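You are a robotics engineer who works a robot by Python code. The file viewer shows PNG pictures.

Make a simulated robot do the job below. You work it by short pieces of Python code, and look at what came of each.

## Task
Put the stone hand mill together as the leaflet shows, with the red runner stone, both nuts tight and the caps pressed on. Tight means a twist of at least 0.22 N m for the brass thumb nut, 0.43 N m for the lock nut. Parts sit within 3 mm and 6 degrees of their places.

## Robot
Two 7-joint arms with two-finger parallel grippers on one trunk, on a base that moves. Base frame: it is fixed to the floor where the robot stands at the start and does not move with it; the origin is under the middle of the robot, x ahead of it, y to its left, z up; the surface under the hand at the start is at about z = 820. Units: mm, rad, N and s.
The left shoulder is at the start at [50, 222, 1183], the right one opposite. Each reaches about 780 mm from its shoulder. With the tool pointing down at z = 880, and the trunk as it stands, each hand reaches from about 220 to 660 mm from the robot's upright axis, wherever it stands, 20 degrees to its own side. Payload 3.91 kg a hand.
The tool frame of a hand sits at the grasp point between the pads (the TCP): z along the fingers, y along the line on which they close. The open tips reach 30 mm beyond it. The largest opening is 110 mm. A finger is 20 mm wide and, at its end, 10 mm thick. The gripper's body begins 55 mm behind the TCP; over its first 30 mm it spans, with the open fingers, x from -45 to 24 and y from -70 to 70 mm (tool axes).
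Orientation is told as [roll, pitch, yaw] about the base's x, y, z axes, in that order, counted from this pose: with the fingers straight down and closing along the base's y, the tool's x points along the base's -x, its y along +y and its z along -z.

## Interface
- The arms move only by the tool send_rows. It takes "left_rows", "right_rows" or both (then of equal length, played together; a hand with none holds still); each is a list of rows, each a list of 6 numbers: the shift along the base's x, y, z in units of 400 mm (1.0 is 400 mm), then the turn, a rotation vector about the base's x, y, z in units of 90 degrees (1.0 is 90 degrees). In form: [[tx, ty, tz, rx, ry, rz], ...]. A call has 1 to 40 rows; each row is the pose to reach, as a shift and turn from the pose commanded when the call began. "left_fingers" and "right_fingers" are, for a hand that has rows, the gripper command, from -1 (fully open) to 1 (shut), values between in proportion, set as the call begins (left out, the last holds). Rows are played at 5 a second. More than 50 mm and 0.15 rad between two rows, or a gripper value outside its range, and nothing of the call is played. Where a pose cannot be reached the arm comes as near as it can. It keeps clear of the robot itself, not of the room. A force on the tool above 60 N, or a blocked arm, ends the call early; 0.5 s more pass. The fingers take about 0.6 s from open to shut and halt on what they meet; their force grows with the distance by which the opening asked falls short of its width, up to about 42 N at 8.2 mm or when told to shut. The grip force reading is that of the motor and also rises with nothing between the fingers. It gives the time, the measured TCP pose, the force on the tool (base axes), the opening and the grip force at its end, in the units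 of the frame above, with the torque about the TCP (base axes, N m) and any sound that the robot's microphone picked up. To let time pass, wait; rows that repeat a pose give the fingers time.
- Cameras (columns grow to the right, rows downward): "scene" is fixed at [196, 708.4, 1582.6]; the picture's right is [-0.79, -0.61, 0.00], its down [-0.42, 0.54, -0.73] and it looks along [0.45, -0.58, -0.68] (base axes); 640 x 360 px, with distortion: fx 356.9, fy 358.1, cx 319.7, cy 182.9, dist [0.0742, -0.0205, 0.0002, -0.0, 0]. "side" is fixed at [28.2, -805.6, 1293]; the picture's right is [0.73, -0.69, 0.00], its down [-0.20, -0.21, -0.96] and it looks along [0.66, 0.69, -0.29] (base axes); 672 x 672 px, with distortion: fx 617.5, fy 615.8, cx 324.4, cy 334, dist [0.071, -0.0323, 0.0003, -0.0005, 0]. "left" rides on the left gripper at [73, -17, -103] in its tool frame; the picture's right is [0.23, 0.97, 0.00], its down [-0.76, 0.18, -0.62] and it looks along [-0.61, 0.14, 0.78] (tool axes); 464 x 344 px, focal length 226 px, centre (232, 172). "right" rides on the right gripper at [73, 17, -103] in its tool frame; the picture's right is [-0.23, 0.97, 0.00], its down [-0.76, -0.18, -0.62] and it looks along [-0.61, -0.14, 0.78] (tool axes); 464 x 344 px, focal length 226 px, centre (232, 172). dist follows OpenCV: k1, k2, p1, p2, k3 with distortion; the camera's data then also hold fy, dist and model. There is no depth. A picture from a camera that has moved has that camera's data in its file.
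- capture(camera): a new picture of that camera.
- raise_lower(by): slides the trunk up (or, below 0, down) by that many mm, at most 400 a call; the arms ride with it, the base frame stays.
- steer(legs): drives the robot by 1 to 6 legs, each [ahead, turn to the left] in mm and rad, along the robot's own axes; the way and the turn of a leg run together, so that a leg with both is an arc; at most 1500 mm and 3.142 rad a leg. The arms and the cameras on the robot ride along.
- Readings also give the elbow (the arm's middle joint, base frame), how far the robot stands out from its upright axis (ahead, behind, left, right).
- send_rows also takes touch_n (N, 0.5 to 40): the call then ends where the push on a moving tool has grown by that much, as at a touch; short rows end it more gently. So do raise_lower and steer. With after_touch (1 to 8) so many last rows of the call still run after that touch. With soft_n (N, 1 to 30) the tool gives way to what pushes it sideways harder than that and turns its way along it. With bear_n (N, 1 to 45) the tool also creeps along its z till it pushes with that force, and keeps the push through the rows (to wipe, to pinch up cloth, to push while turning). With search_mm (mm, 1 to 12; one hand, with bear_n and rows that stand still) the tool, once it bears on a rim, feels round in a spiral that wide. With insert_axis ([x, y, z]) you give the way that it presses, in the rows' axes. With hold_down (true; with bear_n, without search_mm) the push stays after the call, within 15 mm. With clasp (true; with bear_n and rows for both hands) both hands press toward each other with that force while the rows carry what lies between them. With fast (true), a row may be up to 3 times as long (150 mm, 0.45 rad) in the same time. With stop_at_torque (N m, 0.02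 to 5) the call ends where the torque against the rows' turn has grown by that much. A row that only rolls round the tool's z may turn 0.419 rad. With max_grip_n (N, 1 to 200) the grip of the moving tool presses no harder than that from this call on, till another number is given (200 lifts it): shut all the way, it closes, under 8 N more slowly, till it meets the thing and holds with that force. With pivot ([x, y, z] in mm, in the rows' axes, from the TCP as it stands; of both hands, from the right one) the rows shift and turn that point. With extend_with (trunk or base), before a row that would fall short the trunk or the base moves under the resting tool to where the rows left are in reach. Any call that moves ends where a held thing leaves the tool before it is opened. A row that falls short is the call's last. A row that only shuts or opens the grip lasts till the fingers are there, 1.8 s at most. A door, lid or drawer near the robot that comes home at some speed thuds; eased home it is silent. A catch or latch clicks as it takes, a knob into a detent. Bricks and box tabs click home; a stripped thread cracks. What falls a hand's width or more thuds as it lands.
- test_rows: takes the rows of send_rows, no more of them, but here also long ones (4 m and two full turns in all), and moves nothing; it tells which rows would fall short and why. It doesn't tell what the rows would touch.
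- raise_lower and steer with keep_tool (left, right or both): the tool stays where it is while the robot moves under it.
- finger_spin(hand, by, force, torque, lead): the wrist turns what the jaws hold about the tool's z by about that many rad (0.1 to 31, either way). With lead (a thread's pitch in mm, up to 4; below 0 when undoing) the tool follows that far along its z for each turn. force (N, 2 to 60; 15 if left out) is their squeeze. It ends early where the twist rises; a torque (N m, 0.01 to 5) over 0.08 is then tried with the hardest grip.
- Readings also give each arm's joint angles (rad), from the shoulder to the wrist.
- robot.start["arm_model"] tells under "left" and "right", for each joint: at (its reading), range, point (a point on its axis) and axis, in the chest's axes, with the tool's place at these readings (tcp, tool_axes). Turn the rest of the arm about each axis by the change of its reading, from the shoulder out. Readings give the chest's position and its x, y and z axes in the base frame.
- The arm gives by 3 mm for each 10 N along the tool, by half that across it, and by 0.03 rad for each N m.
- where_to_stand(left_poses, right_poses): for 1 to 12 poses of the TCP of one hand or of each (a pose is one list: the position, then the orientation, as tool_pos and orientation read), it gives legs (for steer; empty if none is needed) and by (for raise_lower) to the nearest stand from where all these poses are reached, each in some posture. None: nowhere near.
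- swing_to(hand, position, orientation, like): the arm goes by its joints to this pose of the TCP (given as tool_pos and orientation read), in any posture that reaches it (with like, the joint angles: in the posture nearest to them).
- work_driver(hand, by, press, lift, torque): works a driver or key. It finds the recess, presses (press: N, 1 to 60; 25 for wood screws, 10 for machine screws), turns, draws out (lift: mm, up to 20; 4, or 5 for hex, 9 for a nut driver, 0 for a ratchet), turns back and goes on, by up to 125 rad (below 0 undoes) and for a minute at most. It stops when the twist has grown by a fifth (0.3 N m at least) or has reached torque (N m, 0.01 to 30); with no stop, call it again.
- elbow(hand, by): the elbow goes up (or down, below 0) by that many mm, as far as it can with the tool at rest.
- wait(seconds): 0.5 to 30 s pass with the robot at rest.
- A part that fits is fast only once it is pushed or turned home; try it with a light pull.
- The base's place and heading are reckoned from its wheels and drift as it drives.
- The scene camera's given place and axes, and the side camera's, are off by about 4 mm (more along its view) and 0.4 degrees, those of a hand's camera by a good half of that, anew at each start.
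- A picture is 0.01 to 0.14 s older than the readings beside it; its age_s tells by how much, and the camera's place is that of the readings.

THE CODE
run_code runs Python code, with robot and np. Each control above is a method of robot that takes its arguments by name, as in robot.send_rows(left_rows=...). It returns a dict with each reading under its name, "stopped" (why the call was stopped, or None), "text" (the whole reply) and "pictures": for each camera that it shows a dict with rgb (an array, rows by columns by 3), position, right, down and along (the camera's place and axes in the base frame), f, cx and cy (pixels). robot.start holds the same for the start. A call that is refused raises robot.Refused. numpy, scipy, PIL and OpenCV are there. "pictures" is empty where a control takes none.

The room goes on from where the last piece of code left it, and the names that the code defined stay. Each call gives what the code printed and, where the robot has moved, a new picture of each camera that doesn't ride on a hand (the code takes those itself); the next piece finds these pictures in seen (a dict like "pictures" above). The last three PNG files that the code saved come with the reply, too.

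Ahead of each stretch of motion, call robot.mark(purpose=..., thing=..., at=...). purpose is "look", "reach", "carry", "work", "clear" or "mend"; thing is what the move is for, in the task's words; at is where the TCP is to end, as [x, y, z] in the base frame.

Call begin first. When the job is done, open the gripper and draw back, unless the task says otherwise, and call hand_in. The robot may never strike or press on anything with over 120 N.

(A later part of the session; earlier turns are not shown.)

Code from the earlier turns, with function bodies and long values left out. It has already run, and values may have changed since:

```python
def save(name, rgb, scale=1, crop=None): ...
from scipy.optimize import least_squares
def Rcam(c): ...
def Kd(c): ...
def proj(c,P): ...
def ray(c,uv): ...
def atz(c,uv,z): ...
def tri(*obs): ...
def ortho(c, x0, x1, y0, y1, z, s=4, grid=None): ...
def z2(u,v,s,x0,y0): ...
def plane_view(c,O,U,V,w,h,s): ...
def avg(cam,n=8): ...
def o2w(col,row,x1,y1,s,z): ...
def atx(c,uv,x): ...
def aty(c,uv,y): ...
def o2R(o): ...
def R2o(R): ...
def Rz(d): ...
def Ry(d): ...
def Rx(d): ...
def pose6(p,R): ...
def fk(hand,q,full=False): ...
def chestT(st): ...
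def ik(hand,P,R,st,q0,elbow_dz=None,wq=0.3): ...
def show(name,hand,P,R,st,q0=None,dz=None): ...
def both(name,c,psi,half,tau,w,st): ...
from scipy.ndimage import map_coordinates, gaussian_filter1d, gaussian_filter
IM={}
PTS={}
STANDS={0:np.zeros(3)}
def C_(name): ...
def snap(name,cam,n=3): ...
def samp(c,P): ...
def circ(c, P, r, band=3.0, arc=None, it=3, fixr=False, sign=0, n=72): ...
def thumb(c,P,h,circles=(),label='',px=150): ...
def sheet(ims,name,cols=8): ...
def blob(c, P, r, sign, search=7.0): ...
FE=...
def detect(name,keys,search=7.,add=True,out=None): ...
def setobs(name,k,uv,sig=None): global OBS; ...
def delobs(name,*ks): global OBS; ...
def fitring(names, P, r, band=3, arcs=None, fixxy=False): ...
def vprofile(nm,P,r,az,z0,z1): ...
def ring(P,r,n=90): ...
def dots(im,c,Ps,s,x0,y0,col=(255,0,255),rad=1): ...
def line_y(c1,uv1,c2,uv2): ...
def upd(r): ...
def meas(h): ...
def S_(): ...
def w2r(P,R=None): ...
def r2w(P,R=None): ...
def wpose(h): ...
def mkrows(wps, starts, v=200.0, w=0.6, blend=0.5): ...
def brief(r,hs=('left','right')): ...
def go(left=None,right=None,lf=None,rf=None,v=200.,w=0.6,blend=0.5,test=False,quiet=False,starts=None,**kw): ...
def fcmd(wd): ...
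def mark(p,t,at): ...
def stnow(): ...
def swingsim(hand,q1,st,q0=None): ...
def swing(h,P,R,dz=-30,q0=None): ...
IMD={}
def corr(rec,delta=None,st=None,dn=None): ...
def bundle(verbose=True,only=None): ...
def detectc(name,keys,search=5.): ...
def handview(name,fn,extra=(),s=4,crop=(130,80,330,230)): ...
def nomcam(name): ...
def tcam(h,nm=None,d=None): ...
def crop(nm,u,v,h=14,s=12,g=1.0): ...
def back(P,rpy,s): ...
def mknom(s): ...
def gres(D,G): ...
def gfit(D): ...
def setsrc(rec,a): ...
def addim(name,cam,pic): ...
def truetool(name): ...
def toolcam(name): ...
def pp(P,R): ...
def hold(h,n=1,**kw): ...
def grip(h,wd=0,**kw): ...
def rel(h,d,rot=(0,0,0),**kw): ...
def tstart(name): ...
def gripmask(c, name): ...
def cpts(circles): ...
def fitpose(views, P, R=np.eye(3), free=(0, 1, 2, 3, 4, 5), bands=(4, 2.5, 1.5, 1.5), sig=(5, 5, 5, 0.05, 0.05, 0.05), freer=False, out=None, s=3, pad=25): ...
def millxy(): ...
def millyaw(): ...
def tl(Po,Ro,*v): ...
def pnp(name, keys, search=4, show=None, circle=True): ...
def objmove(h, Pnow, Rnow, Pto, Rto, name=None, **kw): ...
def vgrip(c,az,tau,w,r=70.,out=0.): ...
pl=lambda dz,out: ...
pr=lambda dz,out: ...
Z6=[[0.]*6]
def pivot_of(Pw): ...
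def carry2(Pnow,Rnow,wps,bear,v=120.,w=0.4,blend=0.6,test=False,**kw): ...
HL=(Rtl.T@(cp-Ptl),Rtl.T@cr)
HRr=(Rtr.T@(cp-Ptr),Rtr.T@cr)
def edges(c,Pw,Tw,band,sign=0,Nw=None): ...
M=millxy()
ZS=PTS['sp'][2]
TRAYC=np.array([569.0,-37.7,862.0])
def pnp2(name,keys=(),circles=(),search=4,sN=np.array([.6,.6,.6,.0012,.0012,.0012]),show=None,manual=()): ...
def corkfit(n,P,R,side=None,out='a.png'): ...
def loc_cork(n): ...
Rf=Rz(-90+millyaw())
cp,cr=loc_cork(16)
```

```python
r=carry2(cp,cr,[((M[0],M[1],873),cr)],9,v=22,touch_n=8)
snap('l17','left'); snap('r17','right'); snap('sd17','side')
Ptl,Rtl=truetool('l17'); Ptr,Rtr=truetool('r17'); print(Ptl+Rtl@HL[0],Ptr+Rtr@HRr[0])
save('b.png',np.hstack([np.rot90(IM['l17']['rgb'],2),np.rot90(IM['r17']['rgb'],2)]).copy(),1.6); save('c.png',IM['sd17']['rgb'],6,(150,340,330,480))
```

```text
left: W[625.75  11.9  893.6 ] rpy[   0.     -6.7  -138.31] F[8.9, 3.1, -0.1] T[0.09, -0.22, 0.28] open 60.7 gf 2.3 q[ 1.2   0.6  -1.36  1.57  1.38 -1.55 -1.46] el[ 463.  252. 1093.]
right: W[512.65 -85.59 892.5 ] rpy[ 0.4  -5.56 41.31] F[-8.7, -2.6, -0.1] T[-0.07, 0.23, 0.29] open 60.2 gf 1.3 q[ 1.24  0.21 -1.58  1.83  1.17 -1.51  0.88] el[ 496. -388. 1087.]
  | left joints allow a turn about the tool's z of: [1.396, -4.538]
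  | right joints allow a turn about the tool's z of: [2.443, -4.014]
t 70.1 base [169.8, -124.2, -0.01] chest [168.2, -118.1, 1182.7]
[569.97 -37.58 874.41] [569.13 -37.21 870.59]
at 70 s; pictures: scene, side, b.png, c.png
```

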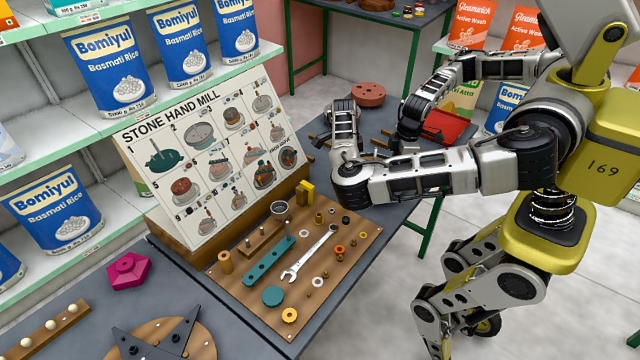

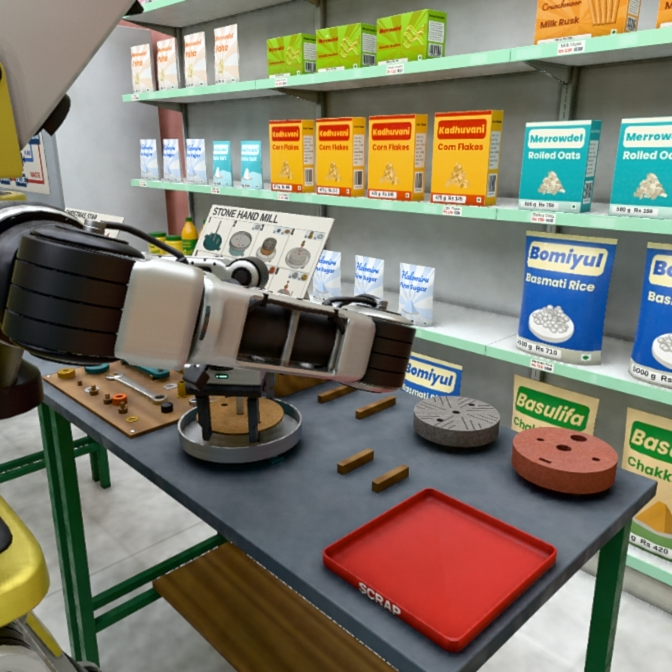

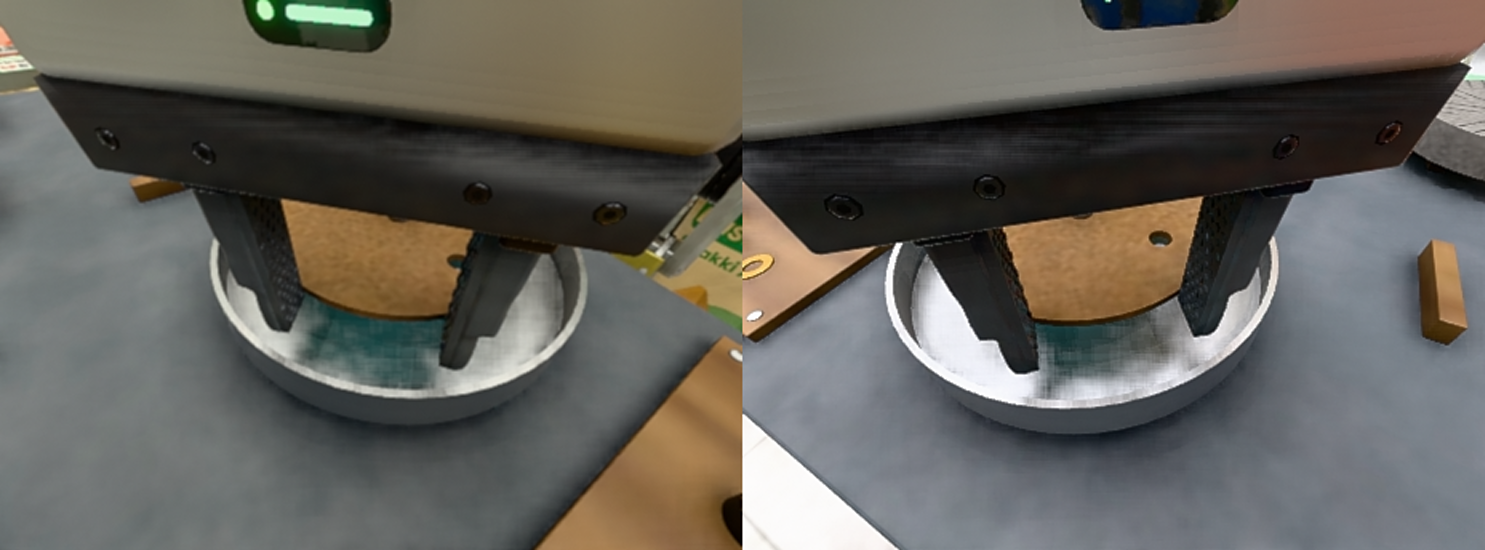

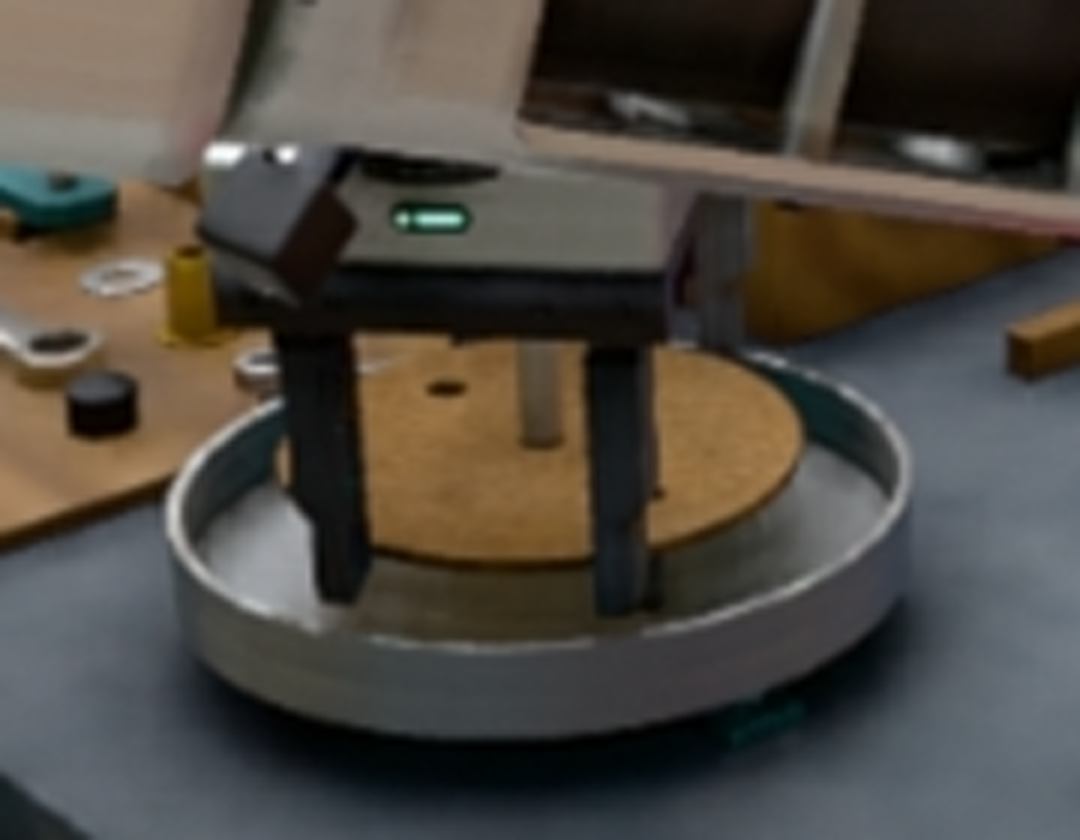

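```python
cp=np.array([M[0],M[1],872.6])
r=carry2(cp,cr,[((M[0]-0.3,M[1],856),cr)],9,v=9,touch_n=6)
snap('l18','left'); snap('r18','right'); snap('sd18','side')
save('b.png',np.hstack([np.rot90(IM['l18']['rgb'],2),np.rot90(IM['r18']['rgb'],2)]).copy(),1.6); save('c.png',IM['sd18']['rgb'],6,(150,340,330,480))
```

```text
left: W[624.95  12.3  878.1 ] rpy[   0.     -6.7  -138.31] F[9.5, 3.6, 0.7] T[0.07, -0.22, 0.27] open 60.9 gf 1.9 q[ 1.17  0.6  -1.38  1.55  1.36 -1.52 -1.48] el[ 462.  252. 1084.]
right: W[512.85 -86.69 876.1 ] rpy[ 0.52 -5.5  41.43] F[-8.4, -3.9, -0.4] T[-0.06, 0.25, 0.32] open 60.2 gf 1.8 q[ 1.22  0.21 -1.6   1.81  1.14 -1.48  0.87] el[ 490. -387. 1076.]
  | left joints allow a turn about the tool's z of: [1.396, -4.538]
  | right joints allow a turn about the tool's z of: [2.618, -4.014]
t 73.2 base [169.8, -124.2, -0.01] chest [168.2, -118.1, 1182.7]
at 73 s; pictures: scene, side, b.png, c.png
```

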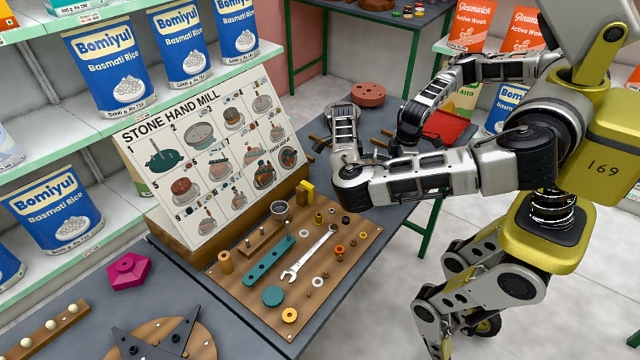

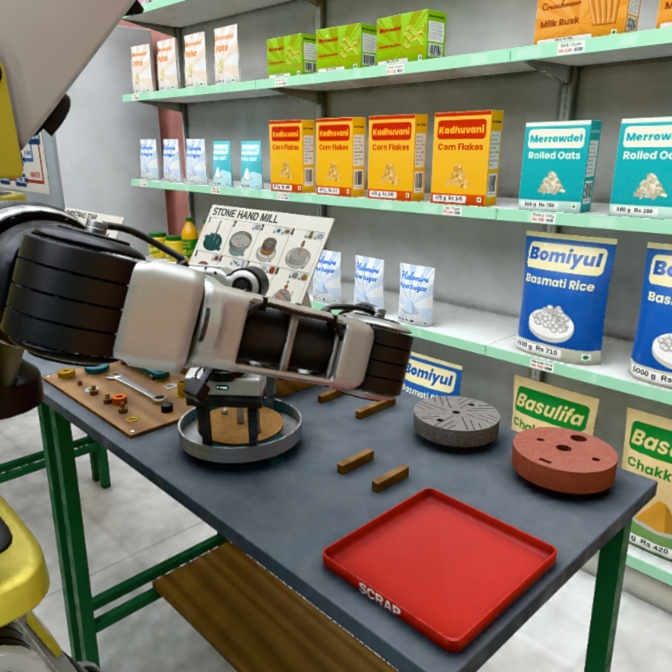

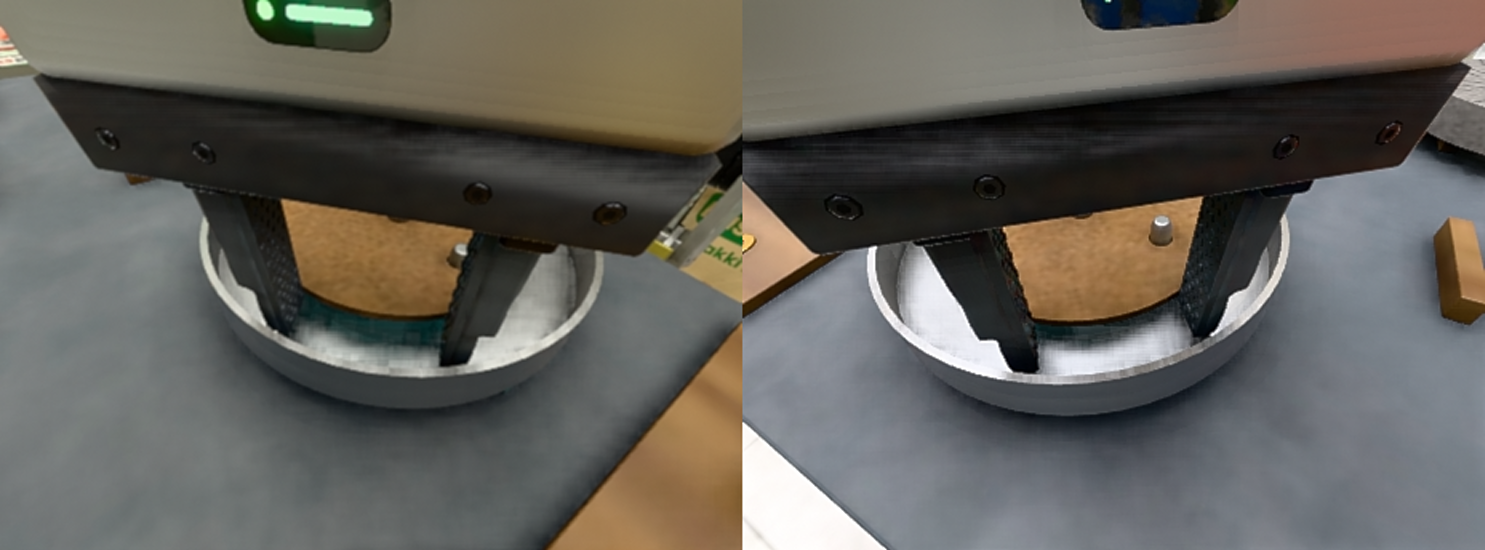

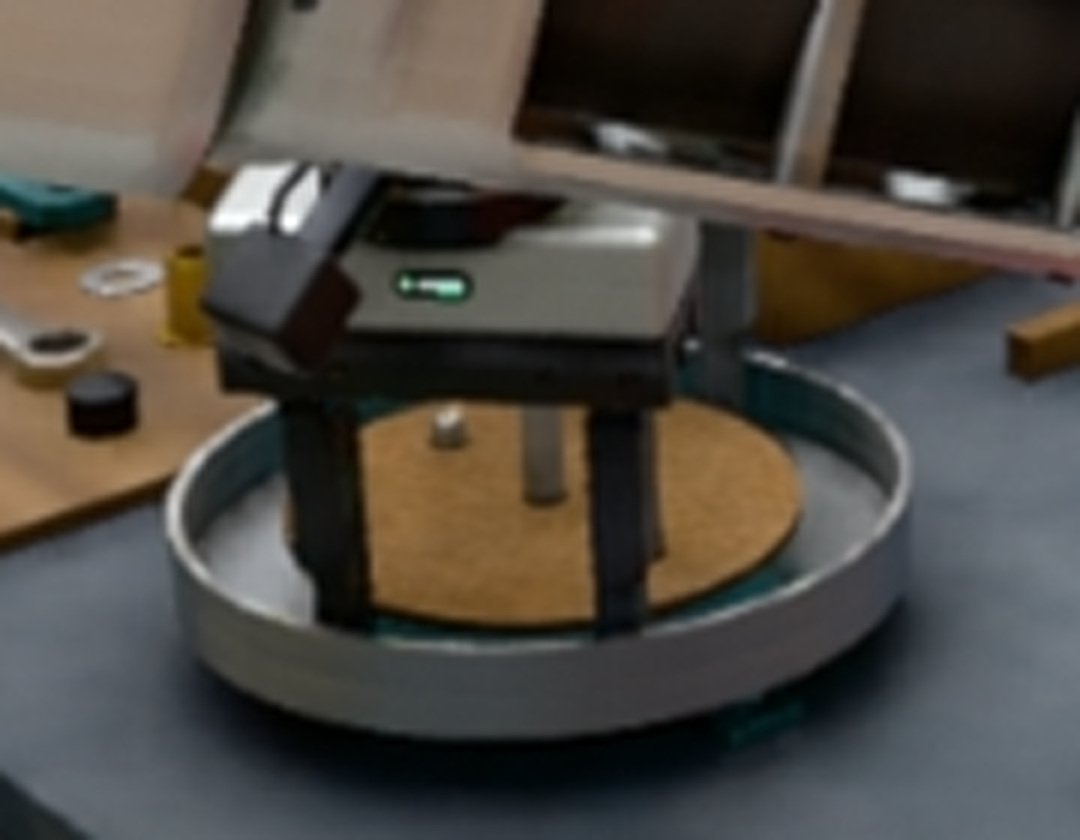

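```python
def uv_(a): return np.array([np.cos(np.radians(a)),np.sin(np.radians(a)),0])
Pl,Rl=wpose('left'); Pr,Rr=wpose('right'); u=uv_(38)
mark('clear','cork pad',Pl+[0,0,130])
BD=PTS['bed_c'].copy(); print(BD,PTS['bed_f'],PTS['bed_n'])
DX=112.
bl=lambda dz,out,dx=0: vgrip((BD[0]-dx,BD[1],BD[2]-15+dz),107,12,70,out=out); br=lambda dz,out,dx=0: vgrip((BD[0]-dx,BD[1],BD[2]-15+dz),287,12,70,out=out)
go(left=[(Pl+u*4,Rl,8),(Pl+u*4.2+[0,0,2],Rl,5),(Pl+u*5+[0,0,25],Rl,80)],right=[(Pr-u*4,Rr,8),(Pr-u*4.2+[0,0,2],Rr,5),(Pr-u*5+[0,0,25],Rr,80)],blend=0.3)
snap('sd19','side'); snap('r19','right')
print(fitpose([('sd19',[((0,0,0),70,(-100,-30)),((0,0,0),70,(100,150))]),('r19',[((0,0,0),70,(190,250))])],(M[0],M[1],845),free=(2,3,4),out='a.png'))
for y in(-240,-200,-124): print(aty(C_('sd0'),(50,590),y),aty(C_('sd0'),(42,530),y),aty(C_('sd0'),(10,495),y))
for y in(-240,-124,-20): print(aty(C_('sc0'),(497,228),y),aty(C_('sc0'),(500,252),y))
mid=lambda az,c,z,tau: vgrip((c[0],c[1],z),az,tau,60,out=20)
L=[mid(42,M,985,8),mid(75,(650,-150),990,10),bl(75,15,DX)]; Rw=[mid(222,M,985,8),mid(255,(650,-150),990,10),br(75,15,DX)]
go(left=L,right=Rw,test=True,w=0.6)
```

```text
[ 843.4  -267.38  864.58] [ 888.31 -267.03  864.58] [ 798.47 -267.39  864.55]
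left: W[625.25  15.8  900.7 ] rpy[  -0.23   -7.45 -138.83] F[2.9, 1.1, 0.1] T[0.04, -0.13, 0.11] open 60.0 gf 0.6 q[ 1.2   0.6  -1.35  1.57  1.4  -1.57 -1.48] el[ 465.  251. 1094.]
right: W[511.85 -88.89 900.6 ] rpy[ 0.17 -6.19 40.68] F[-2.5, 0.0, -0.9] T[0.0, 0.07, 0.07] open 60.0 gf 0.1 q[ 1.25  0.22 -1.56  1.86  1.17 -1.53  0.9 ] el[ 496. -391. 1090.]
  | left joints allow a turn about the tool's z of: [1.396, -4.538]
  | right joints allow a turn about the tool's z of: [2.443, -4.014]
t 75.2 base [169.8, -124.2, -0.01] chest [168.2, -118.1, 1182.7]
fit [568.93 -37.18 843.58] rot [-1.58  2.62 -0.04] n 53 med 0.47 
(array([568.93, -37.18, 843.58]), array([[ 1.  , -0.  ,  0.05],
       [-0.  ,  1.  ,  0.03],
       [-0.05, -0.03,  1.  ]]))
[ 192.31 -240.    868.01] [ 192.67 -240.    935.86] [ 170.47 -240.    983.56]
[ 203.88 -200.    838.03] [ 204.26 -200.    910.69] [ 180.49 -200.    961.76]
[ 225.86 -124.    781.09] [ 226.29 -124.    862.87] [ 199.54 -124.    920.35]
[ 207.85 -240.    680.65] [ 168.06 -240.    587.19]
[ 206.73 -124.    790.8 ] [ 171.82 -124.    708.8 ]
[205.72 -20.   889.55] [175.19 -20.   817.83]
15 rows: every row is in reach
at 75 s; pictures: scene, side, a.png
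```

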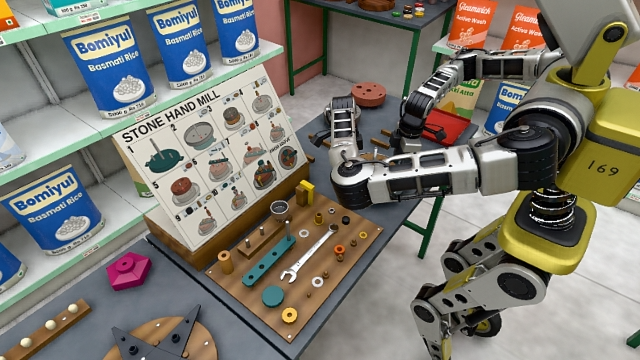

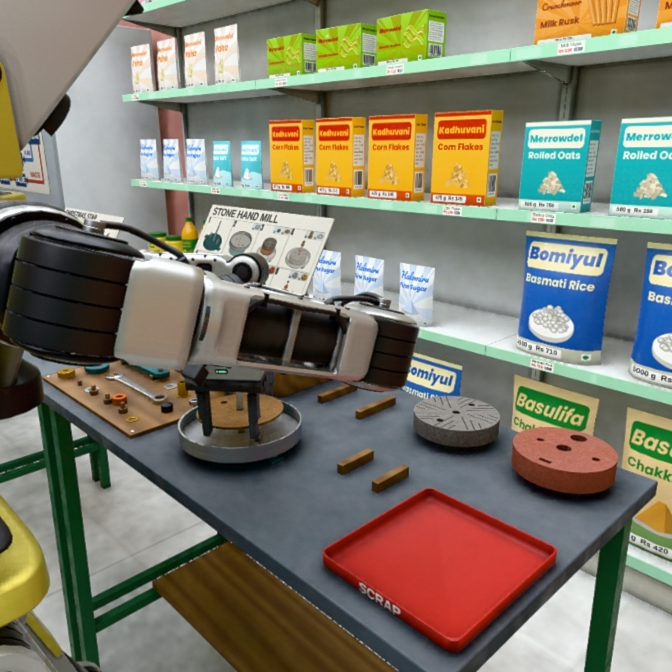

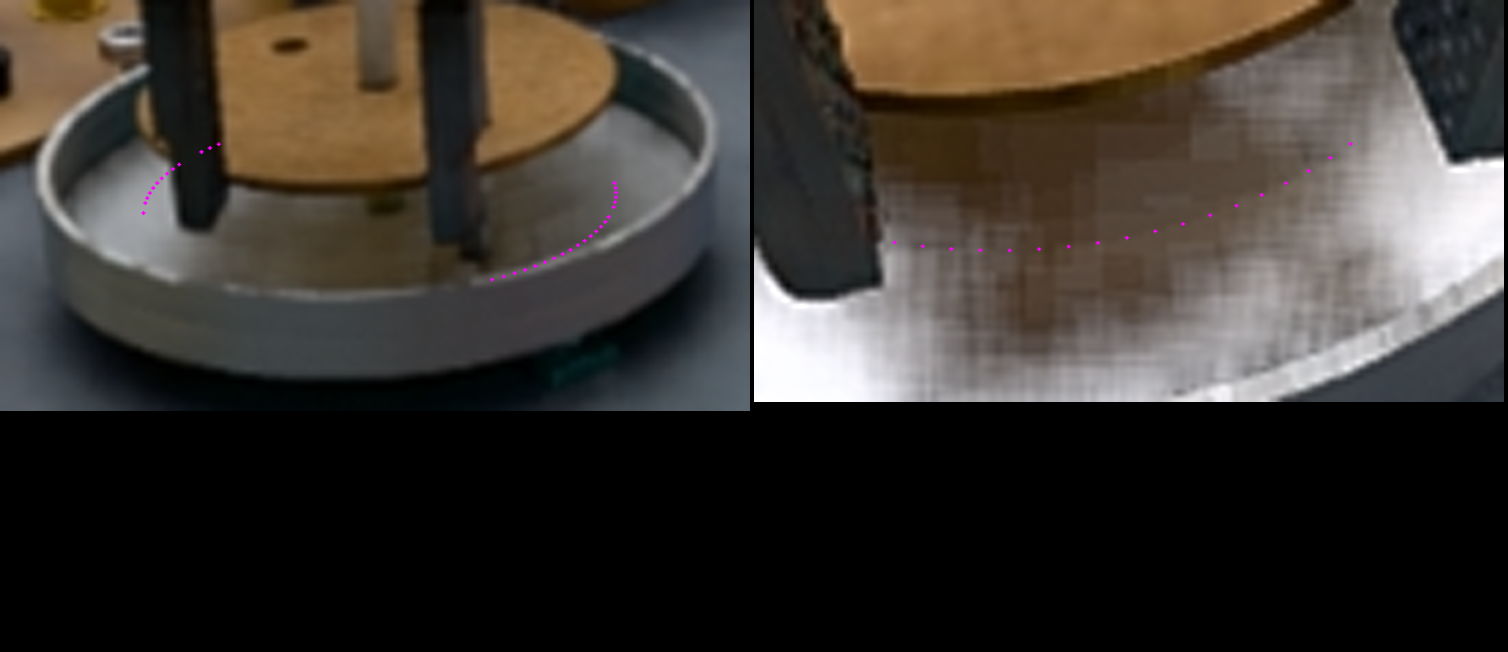

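```python
snap('l19','left')
pnp2('l19',[],[(TRAYC,100.2,(-45,130),-1)]); pnp2('r19',[],[(TRAYC,100.2,(135,310),-1)])
Ptl,Rtl=truetool('l19'); Ptr,Rtr=truetool('r19'); print(Ptl+Rtl@HL[0],Ptr+Rtr@HRr[0])
cp,cr=corkfit(19,np.array([M[0],M[1],878]),Rz(-90.5),side=[((-45,0,0),5.6),((0,0,0),70,(20,110)),((0,0,-4),70,(-70,-35))])
for n in(13,16,18,19):
    Ptl,Rtl=truetool('l%d'%n); Ptr,Rtr=truetool('r%d'%n); print(n,np.linalg.norm(Ptl+Rtl@[-10,0,25]-Ptr-Rtr@[-10,0,25]))
```

```text
pnp l19 [0.78 0.62 0.31] [ 0.02 -0.03  0.01] res [] edge med 0.07 n 50
pnp r19 [-0.27  1.12 -0.11] [ 0.02  0.01 -0.01] res [] edge med 0.09 n 48
[568.88 -35.58 882.47] [569.74 -40.54 880.32]
fit [569.31 -37.17 880.38] rot [  0.62  -1.5  -89.  ] n 189 med 0.13 
13 125.28608482878577
16 125.19937693525651
18 125.48829153005795
19 127.8460258589838
at 75 s; pictures: none, as the robot has not moved
```

```python
mark('mend','cork pad',wpose('left')[0]-[0,0,24])
r=carry2(cp,cr,[((M[0],M[1],872),Rz(-0.9)@cr,20),((M[0],M[1],856.5),Rz(-0.9)@cr,10)],3.5,touch_n=5)
snap('l20','left'); snap('r20','right'); snap('sd20','side')
save('b.png',np.hstack([np.rot90(IM['l20']['rgb'],2),np.rot90(IM['r20']['rgb'],2)]).copy(),1.6); save('c.png',IM['sd20']['rgb'],6,(150,340,330,480))
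```

```text
left: W[623.25  13.8  877.3 ] rpy[   0.06   -7.16 -139.51] F[4.1, 1.0, 0.3] T[0.02, -0.1, 0.11] open 60.0 gf 0.8 q[ 1.17  0.6  -1.37  1.55  1.36 -1.52 -1.5 ] el[ 460.  250. 1083.]
right: W[510.55 -89.59 877.8 ] rpy[ 0.4  -6.13 39.88] F[-3.8, -1.0, 0.4] T[-0.03, 0.06, 0.13] open 59.7 gf 0.9 q[ 1.21  0.22 -1.6   1.83  1.12 -1.49  0.91] el[ 489. -390. 1079.]
  | left joints allow a turn about the tool's z of: [1.396, -4.712]
  | right joints allow a turn about the tool's z of: [2.443, -4.014]
t 77.9 base [169.8, -124.2, -0.01] chest [168.3, -118.1, 1182.7]
at 78 s; pictures: scene, side, b.png, c.png
```

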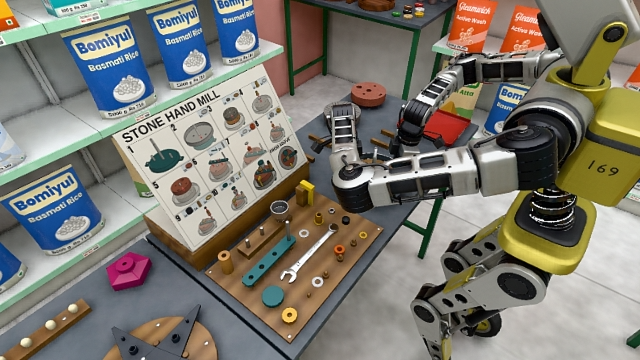

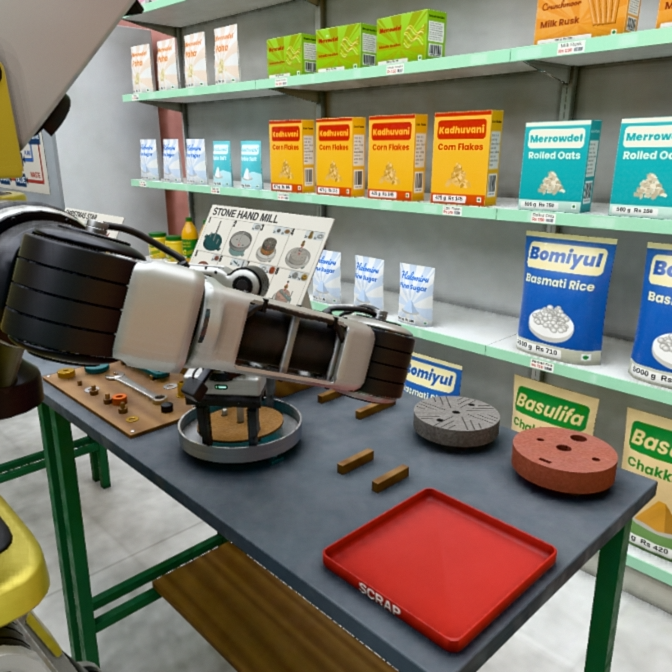

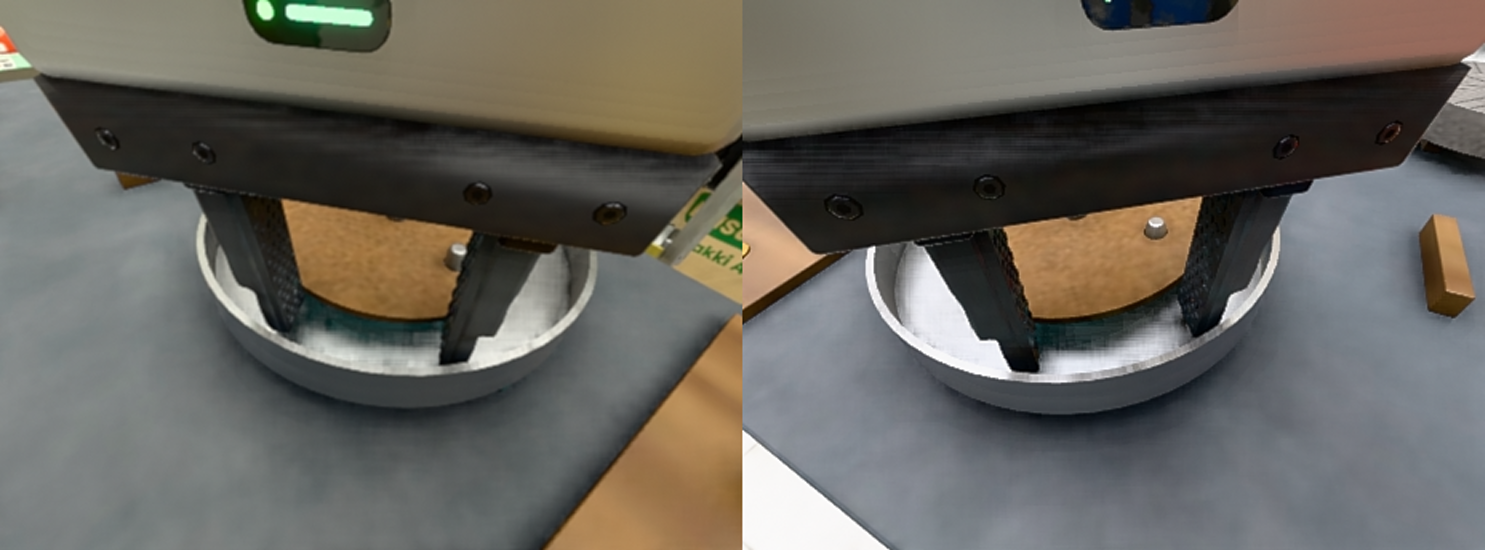

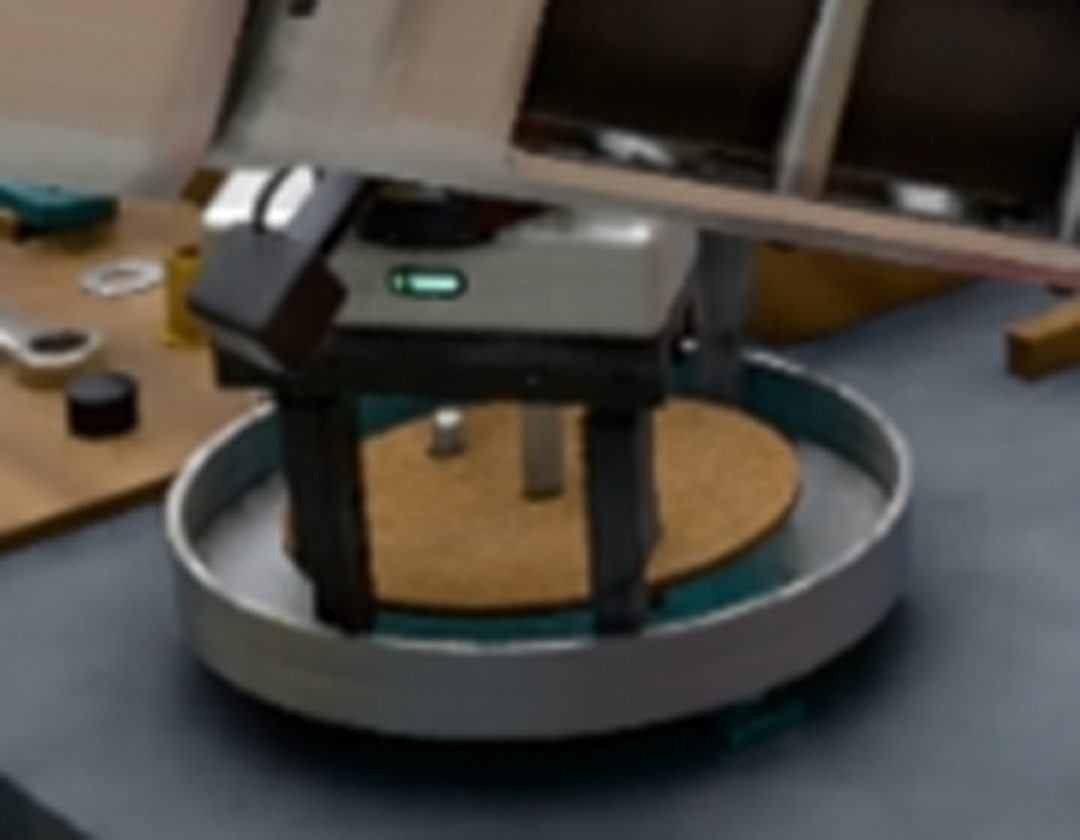

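```python
Pl,Rl=wpose('left'); Pr,Rr=wpose('right'); u=uv_(32)
mark('clear','cork pad',Pl+[0,0,130])
go(left=[(Pl+u*7,Rl)],right=[(Pr-u*7,Rr)],v=12,blend=0.3)
snap('l21','left'); snap('r21','right'); snap('sd21','side')
save('b.png',np.hstack([np.rot90(IM['l21']['rgb'],2),np.rot90(IM['r21']['rgb'],2)]).copy(),1.6); save('c.png',IM['sd21']['rgb'],6,(150,340,330,480))
```

```text
left: W[629.45  14.9  877.5 ] rpy[  -0.17   -7.56 -140.26] F[-2.9, -1.5, 0.2] T[-0.04, 0.02, 0.09] open 60.0 gf 0.4 q[ 1.17  0.59 -1.36  1.52  1.37 -1.53 -1.54] el[ 462.  250. 1085.]
right: W[507.85 -90.99 878.1 ] rpy[ 0.23 -6.59 39.99] F[1.4, 2.9, -0.7] T[0.02, -0.03, 0.13] open 60.0 gf 0.1 q[ 1.2   0.23 -1.6   1.85  1.11 -1.49  0.92] el[ 490. -393. 1076.]
  | left joints allow a turn about the tool's z of: [1.396, -4.712]
  | right joints allow a turn about the tool's z of: [2.443, -4.014]
t 79.2 base [169.8, -124.2, -0.01] chest [168.2, -118.0, 1182.7]
at 79 s; pictures: scene, side, b.png, c.png
```

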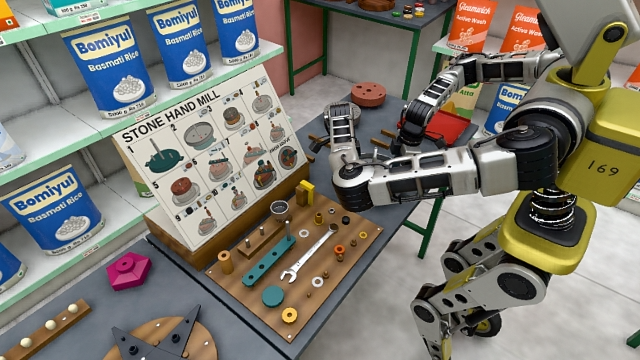

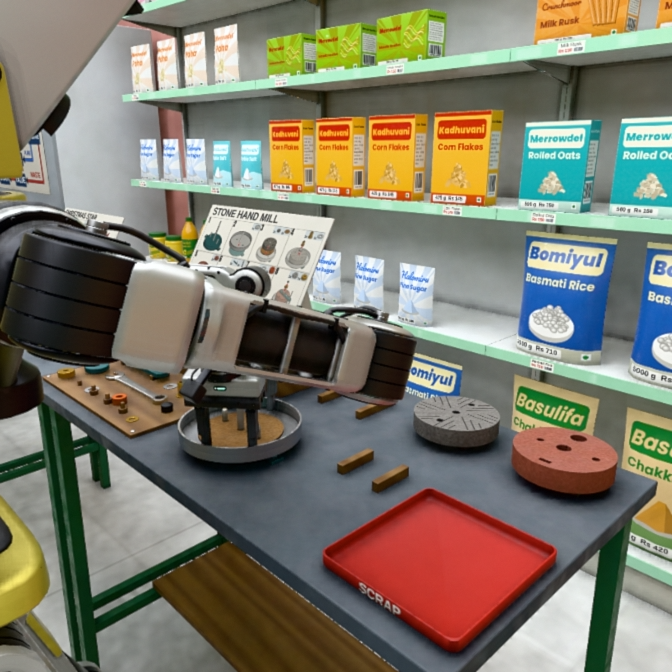

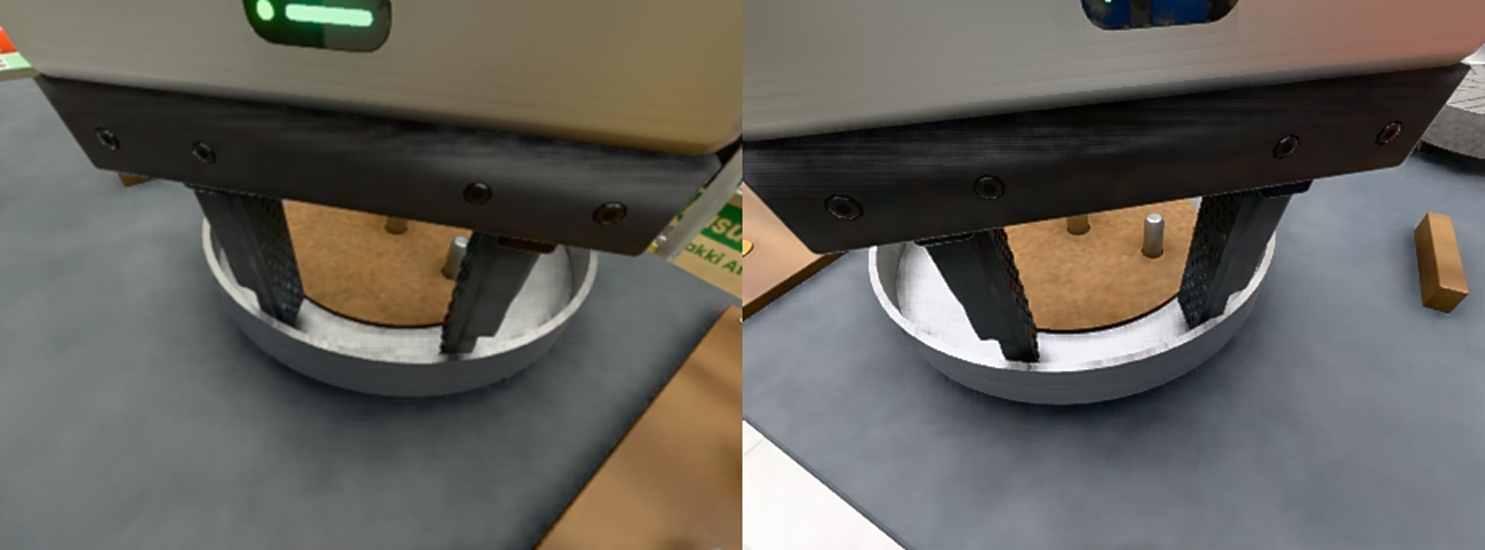

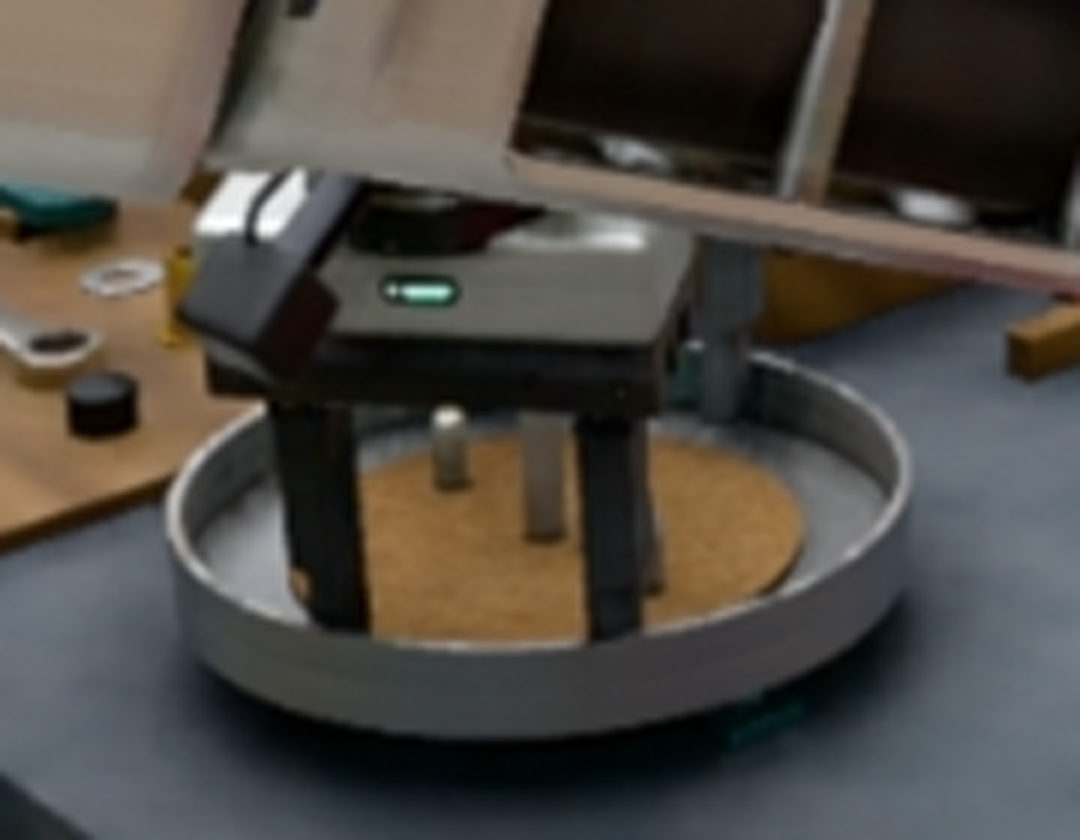

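```python
Pl,Rl=wpose('left'); Pr,Rr=wpose('right'); u=uv_(38)
go(left=[(Pl-u*4+[0,0,2],Rl,12),(Pl-u*4+[0,0,30],Rl,70)],right=[(Pr+u*4+[0,0,2],Rr,12),(Pr+u*4+[0,0,30],Rr,70)],blend=0.3)
mark('reach','bed stone',bl(0,0)[0])
L=[mid(42,M,990,8),mid(75,(650,-150),995,10),bl(65,15,DX)]; Rw=[mid(222,M,990,8),mid(255,(650,-150),995,10),br(65,15,DX)]
go(left=L,right=Rw,w=0.6,lf=fcmd(70),rf=fcmd(70))
snap('sd22','side')
print(fitpose([('sd22',[((0,0,0),70,(-20,130))])],(M[0],M[1],845),free=(2,)))
r=upd(robot.steer(legs=[[DX,0.0]])); CUR=2; STANDS[2]=STANDS[1].copy(); brief(r)
snap('l23','left'); snap('r23','right'); snap('sd23','side')
save('b.png',np.hstack([np.rot90(IM['l23']['rgb'],2),np.rot90(IM['r23']['rgb'],2)]).copy(),1.6)
```

```text
left: W[627.15  13.8  908.1 ] rpy[  -0.11   -7.39 -140.32] F[0.2, -0.8, -0.5] T[0.02, -0.01, 0.01] open 60.1 gf 0.1 q[ 1.21  0.6  -1.34  1.57  1.4  -1.58 -1.51] el[ 467.  251. 1094.]
right: W[511.15 -89.39 909.  ] rpy[ 0.23 -6.47 39.76] F[0.4, -0.3, -0.3] T[0.01, 0.0, 0.01] open 60.1 gf 0.1 q[ 1.25  0.22 -1.54  1.87  1.17 -1.55  0.93] el[ 492. -392. 1089.]
  | left joints allow a turn about the tool's z of: [1.396, -4.538]
  | right joints allow a turn about the tool's z of: [2.269, -4.014]
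t 80.7 base [169.8, -124.2, -0.01] chest [168.2, -118.1, 1182.7]
left: W[ 704.66 -181.68  939.1 ] rpy[ -0.23 -12.15 -72.94] F[-0.4, -0.6, 0.4] T[-0.01, 0.02, 0.01] open 69.7 gf 0.1 q[ 1.33 -0.   -1.31  0.96  1.3  -1.44 -0.34] el[ 511.   80. 1113.]
right: W[ 757.19 -355.03  940.1 ] rpy[  0.11 -11.86 106.8 ] F[0.3, -0.3, 0.2] T[0.02, 0.0, 0.04] open 69.8 gf 0.0 q[ 1.38  0.42 -1.28  0.73  1.51 -1.58 -1.59] el[ 491. -449. 1132.]
  | left joints allow a turn about the tool's z of: [2.618, -3.491]
  | right joints allow a turn about the tool's z of: [4.538, -1.396]
t 84.2 base [169.8, -124.2, -0.01] chest [167.8, -120.3, 1180.5]
fit [568.93 -37.18 844.92] rot [0. 0. 0.] n 49 med 0.14 
(array([568.93, -37.18, 844.92]), array([[1., 0., 0.],
       [0., 1., 0.],
       [0., 0., 1.]]))
left: W[ 816.46 -181.09  939.9 ] rpy[ -0.23 -12.09 -72.82] F[0.5, -1.0, -0.3] T[0.0, 0.04, 0.01] open 69.7 gf 0.0 q[ 1.33 -0.   -1.31  0.96  1.3  -1.44 -0.34] el[ 622.   79. 1116.]
right: W[ 871.09 -354.44  940.1 ] rpy[  0.11 -11.8  107.37] F[0.5, 0.2, 0.1] T[0.01, 0.05, 0.0] open 69.8 gf 0.1 q[ 1.38  0.42 -1.28  0.73  1.51 -1.58 -1.6 ] el[ 604. -448. 1128.]
t 85.6 base [279.0, -120.8, -0.008] chest [280.9, -119.0, 1180.5]
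at 86 s; pictures: scene, side, b.png
```

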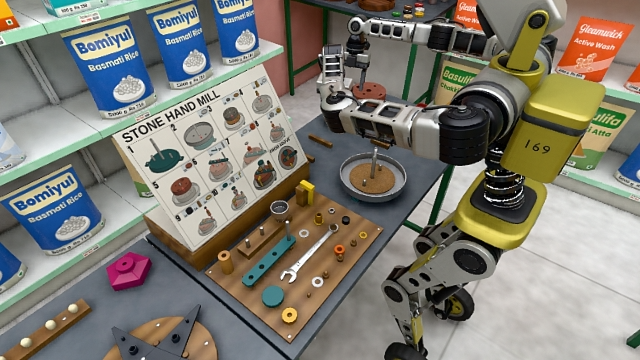

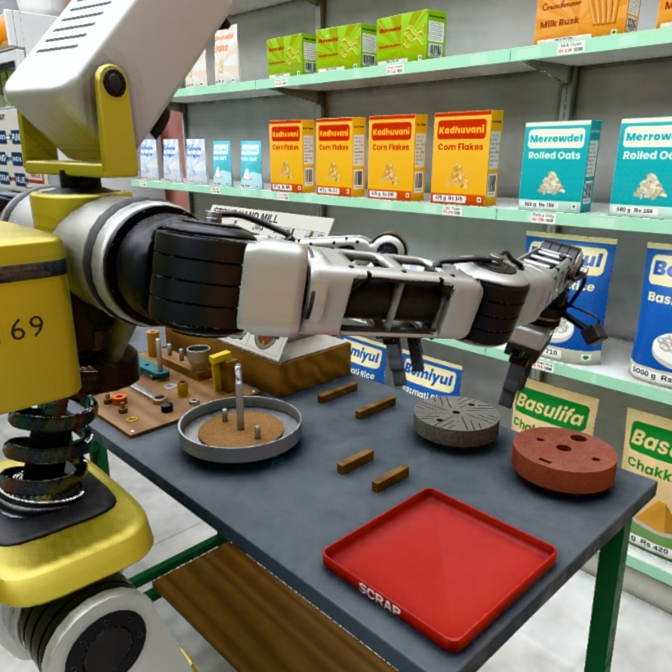

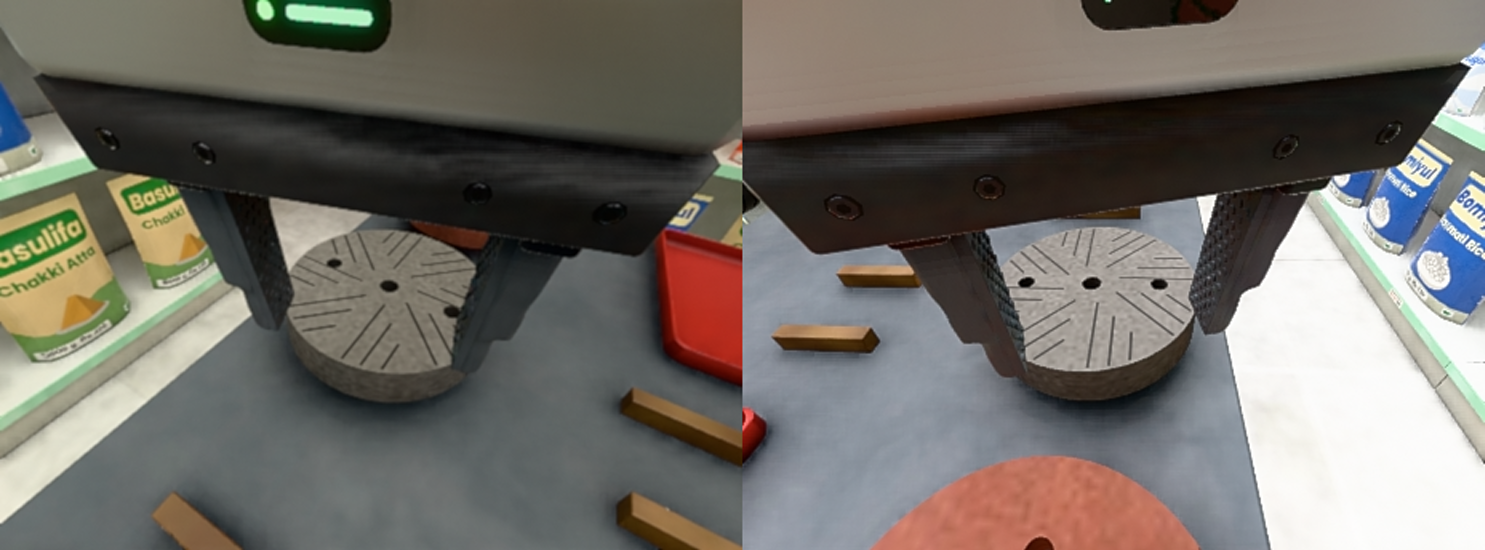

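```python
ims=detectc('l23',['bed_c','bed_f'],7)+detectc('r23',['bed_c','bed_f','bed_n'],7); sheet(ims,'a.png',5); bundle(only=['l23','r23'])
print(pp(*truetool('l23')),pp(*truetool('r23')))
BD=PTS['bed_c'].copy()
bl=lambda dz,out,dx=0: vgrip((BD[0]-dx,BD[1],BD[2]-11+dz),107,12,70,out=out); br=lambda dz,out,dx=0: vgrip((BD[0]-dx,BD[1],BD[2]-11+dz),287,12,70,out=out)
go(left=[bl(20,8),bl(0,4)],right=[br(20,8),br(0,4)],test=True)
go(left=[bl(20,8),bl(0,4)+(40,)],right=[br(20,8),br(0,4)+(40,)],v=80,starts={**tstart('l23'),**tstart('r23')}); print(bl(0,4)[0],br(0,4)[0])
r=upd(robot.send_rows(left_rows=Z6*8,right_rows=Z6*8,bear_n=30,clasp=True,pivot=pivot_of(BD))); brief(r)
snap('l24','left'); snap('r24','right'); snap('sd24','side')
save('b.png',np.hstack([np.rot90(IM['l24']['rgb'],2),np.rot90(IM['r24']['rgb'],2)]).copy(),1.6); save('c.png',IM['sd24']['rgb'],6,(380,360,550,470))
```

```text
scene [-0.45  0.18  5.61] [ 0.11 -0.18 -0.04]
side [0.29 1.13 1.1 ] [-0.08 -0.18 -0.21]
left [-1.17 -1.13 -1.45] [0.08 0.01 0.28]
right [ 0.2  -1.01  3.58] [0.28 0.08 0.08]
stand 1 [-3.46 -1.27] -0.059
stand 2 [-5.39 -3.01] -0.171
l23 2 rms 0.13 [ 0.15  0.24 -0.03] [ 0.03 -0.02  0.  ] []
r23 3 rms 0.08 [0.22 0.01 0.03] [ 0.   -0.02  0.  ] []
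[ 815.83 -182.87  939.58] rpy [ -0.24 -12.11 -72.86] [ 868.41 -356.5   940.21] rpy [  0.17 -11.82 107.26]
5 rows: every row is in reach
left: W[ 820.56 -189.78  880.  ] rpy[ -0.23 -12.09 -72.94] F[0.4, 0.3, 0.2] T[-0.05, 0.06, -0.02] open 69.7 gf 0.0 q[ 1.24 -0.07 -1.34  0.81  1.25 -1.33 -0.42] el[ 616.   59. 1088.]
right: W[ 866.81 -343.12  881.  ] rpy[  0.11 -11.8  107.26] F[0.7, 0.4, 0.0] T[0.01, -0.01, -0.01] open 69.8 gf 0.1 q[ 1.28  0.36 -1.28  0.65  1.47 -1.48 -1.64] el[ 604. -432. 1104.]
  | left joints allow a turn about the tool's z of: [2.618, -3.491]
  | right joints allow a turn about the tool's z of: [4.538, -1.222]
t 87.5 base [279.5, -120.8, -0.008] chest [280.9, -118.9, 1180.5]
[ 820.16 -190.7   880.16] [ 866.93 -343.69  880.16]
left: W[ 823.54 -196.49  880.9 ] rpy[ -0.8   -9.34 -73.62] F[-14.7, 29.5, 6.8] T[0.64, 0.58, -0.68] open 71.0 gf 3.7 q[ 1.26 -0.17 -1.34  0.65  1.25 -1.36 -0.5 ] el[ 611.   29. 1097.]
right: W[ 863.81 -340.51  881.  ] rpy[ -0.23  -9.4  106.28] F[11.8, -25.2, 0.3] T[-0.74, -0.23, 0.1] open 70.2 gf 2.0 q[ 1.27  0.38 -1.29  0.73  1.43 -1.47 -1.56] el[ 602. -438. 1102.]
  | left_mean force: [-10.99, 20.19, 5.38]
  | right_mean force: [8.27, -17.86, -0.22]
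  | left joints allow a turn about the tool's z of: [2.443, -3.491]
  | right joints allow a turn about the tool's z of: [4.538, -1.396]
t 89.3 base [281.0, -117.6, -0.006] chest [280.1, -119.9, 1179.4]
at 89 s; pictures: scene, side, a.png, b.png, c.png
```

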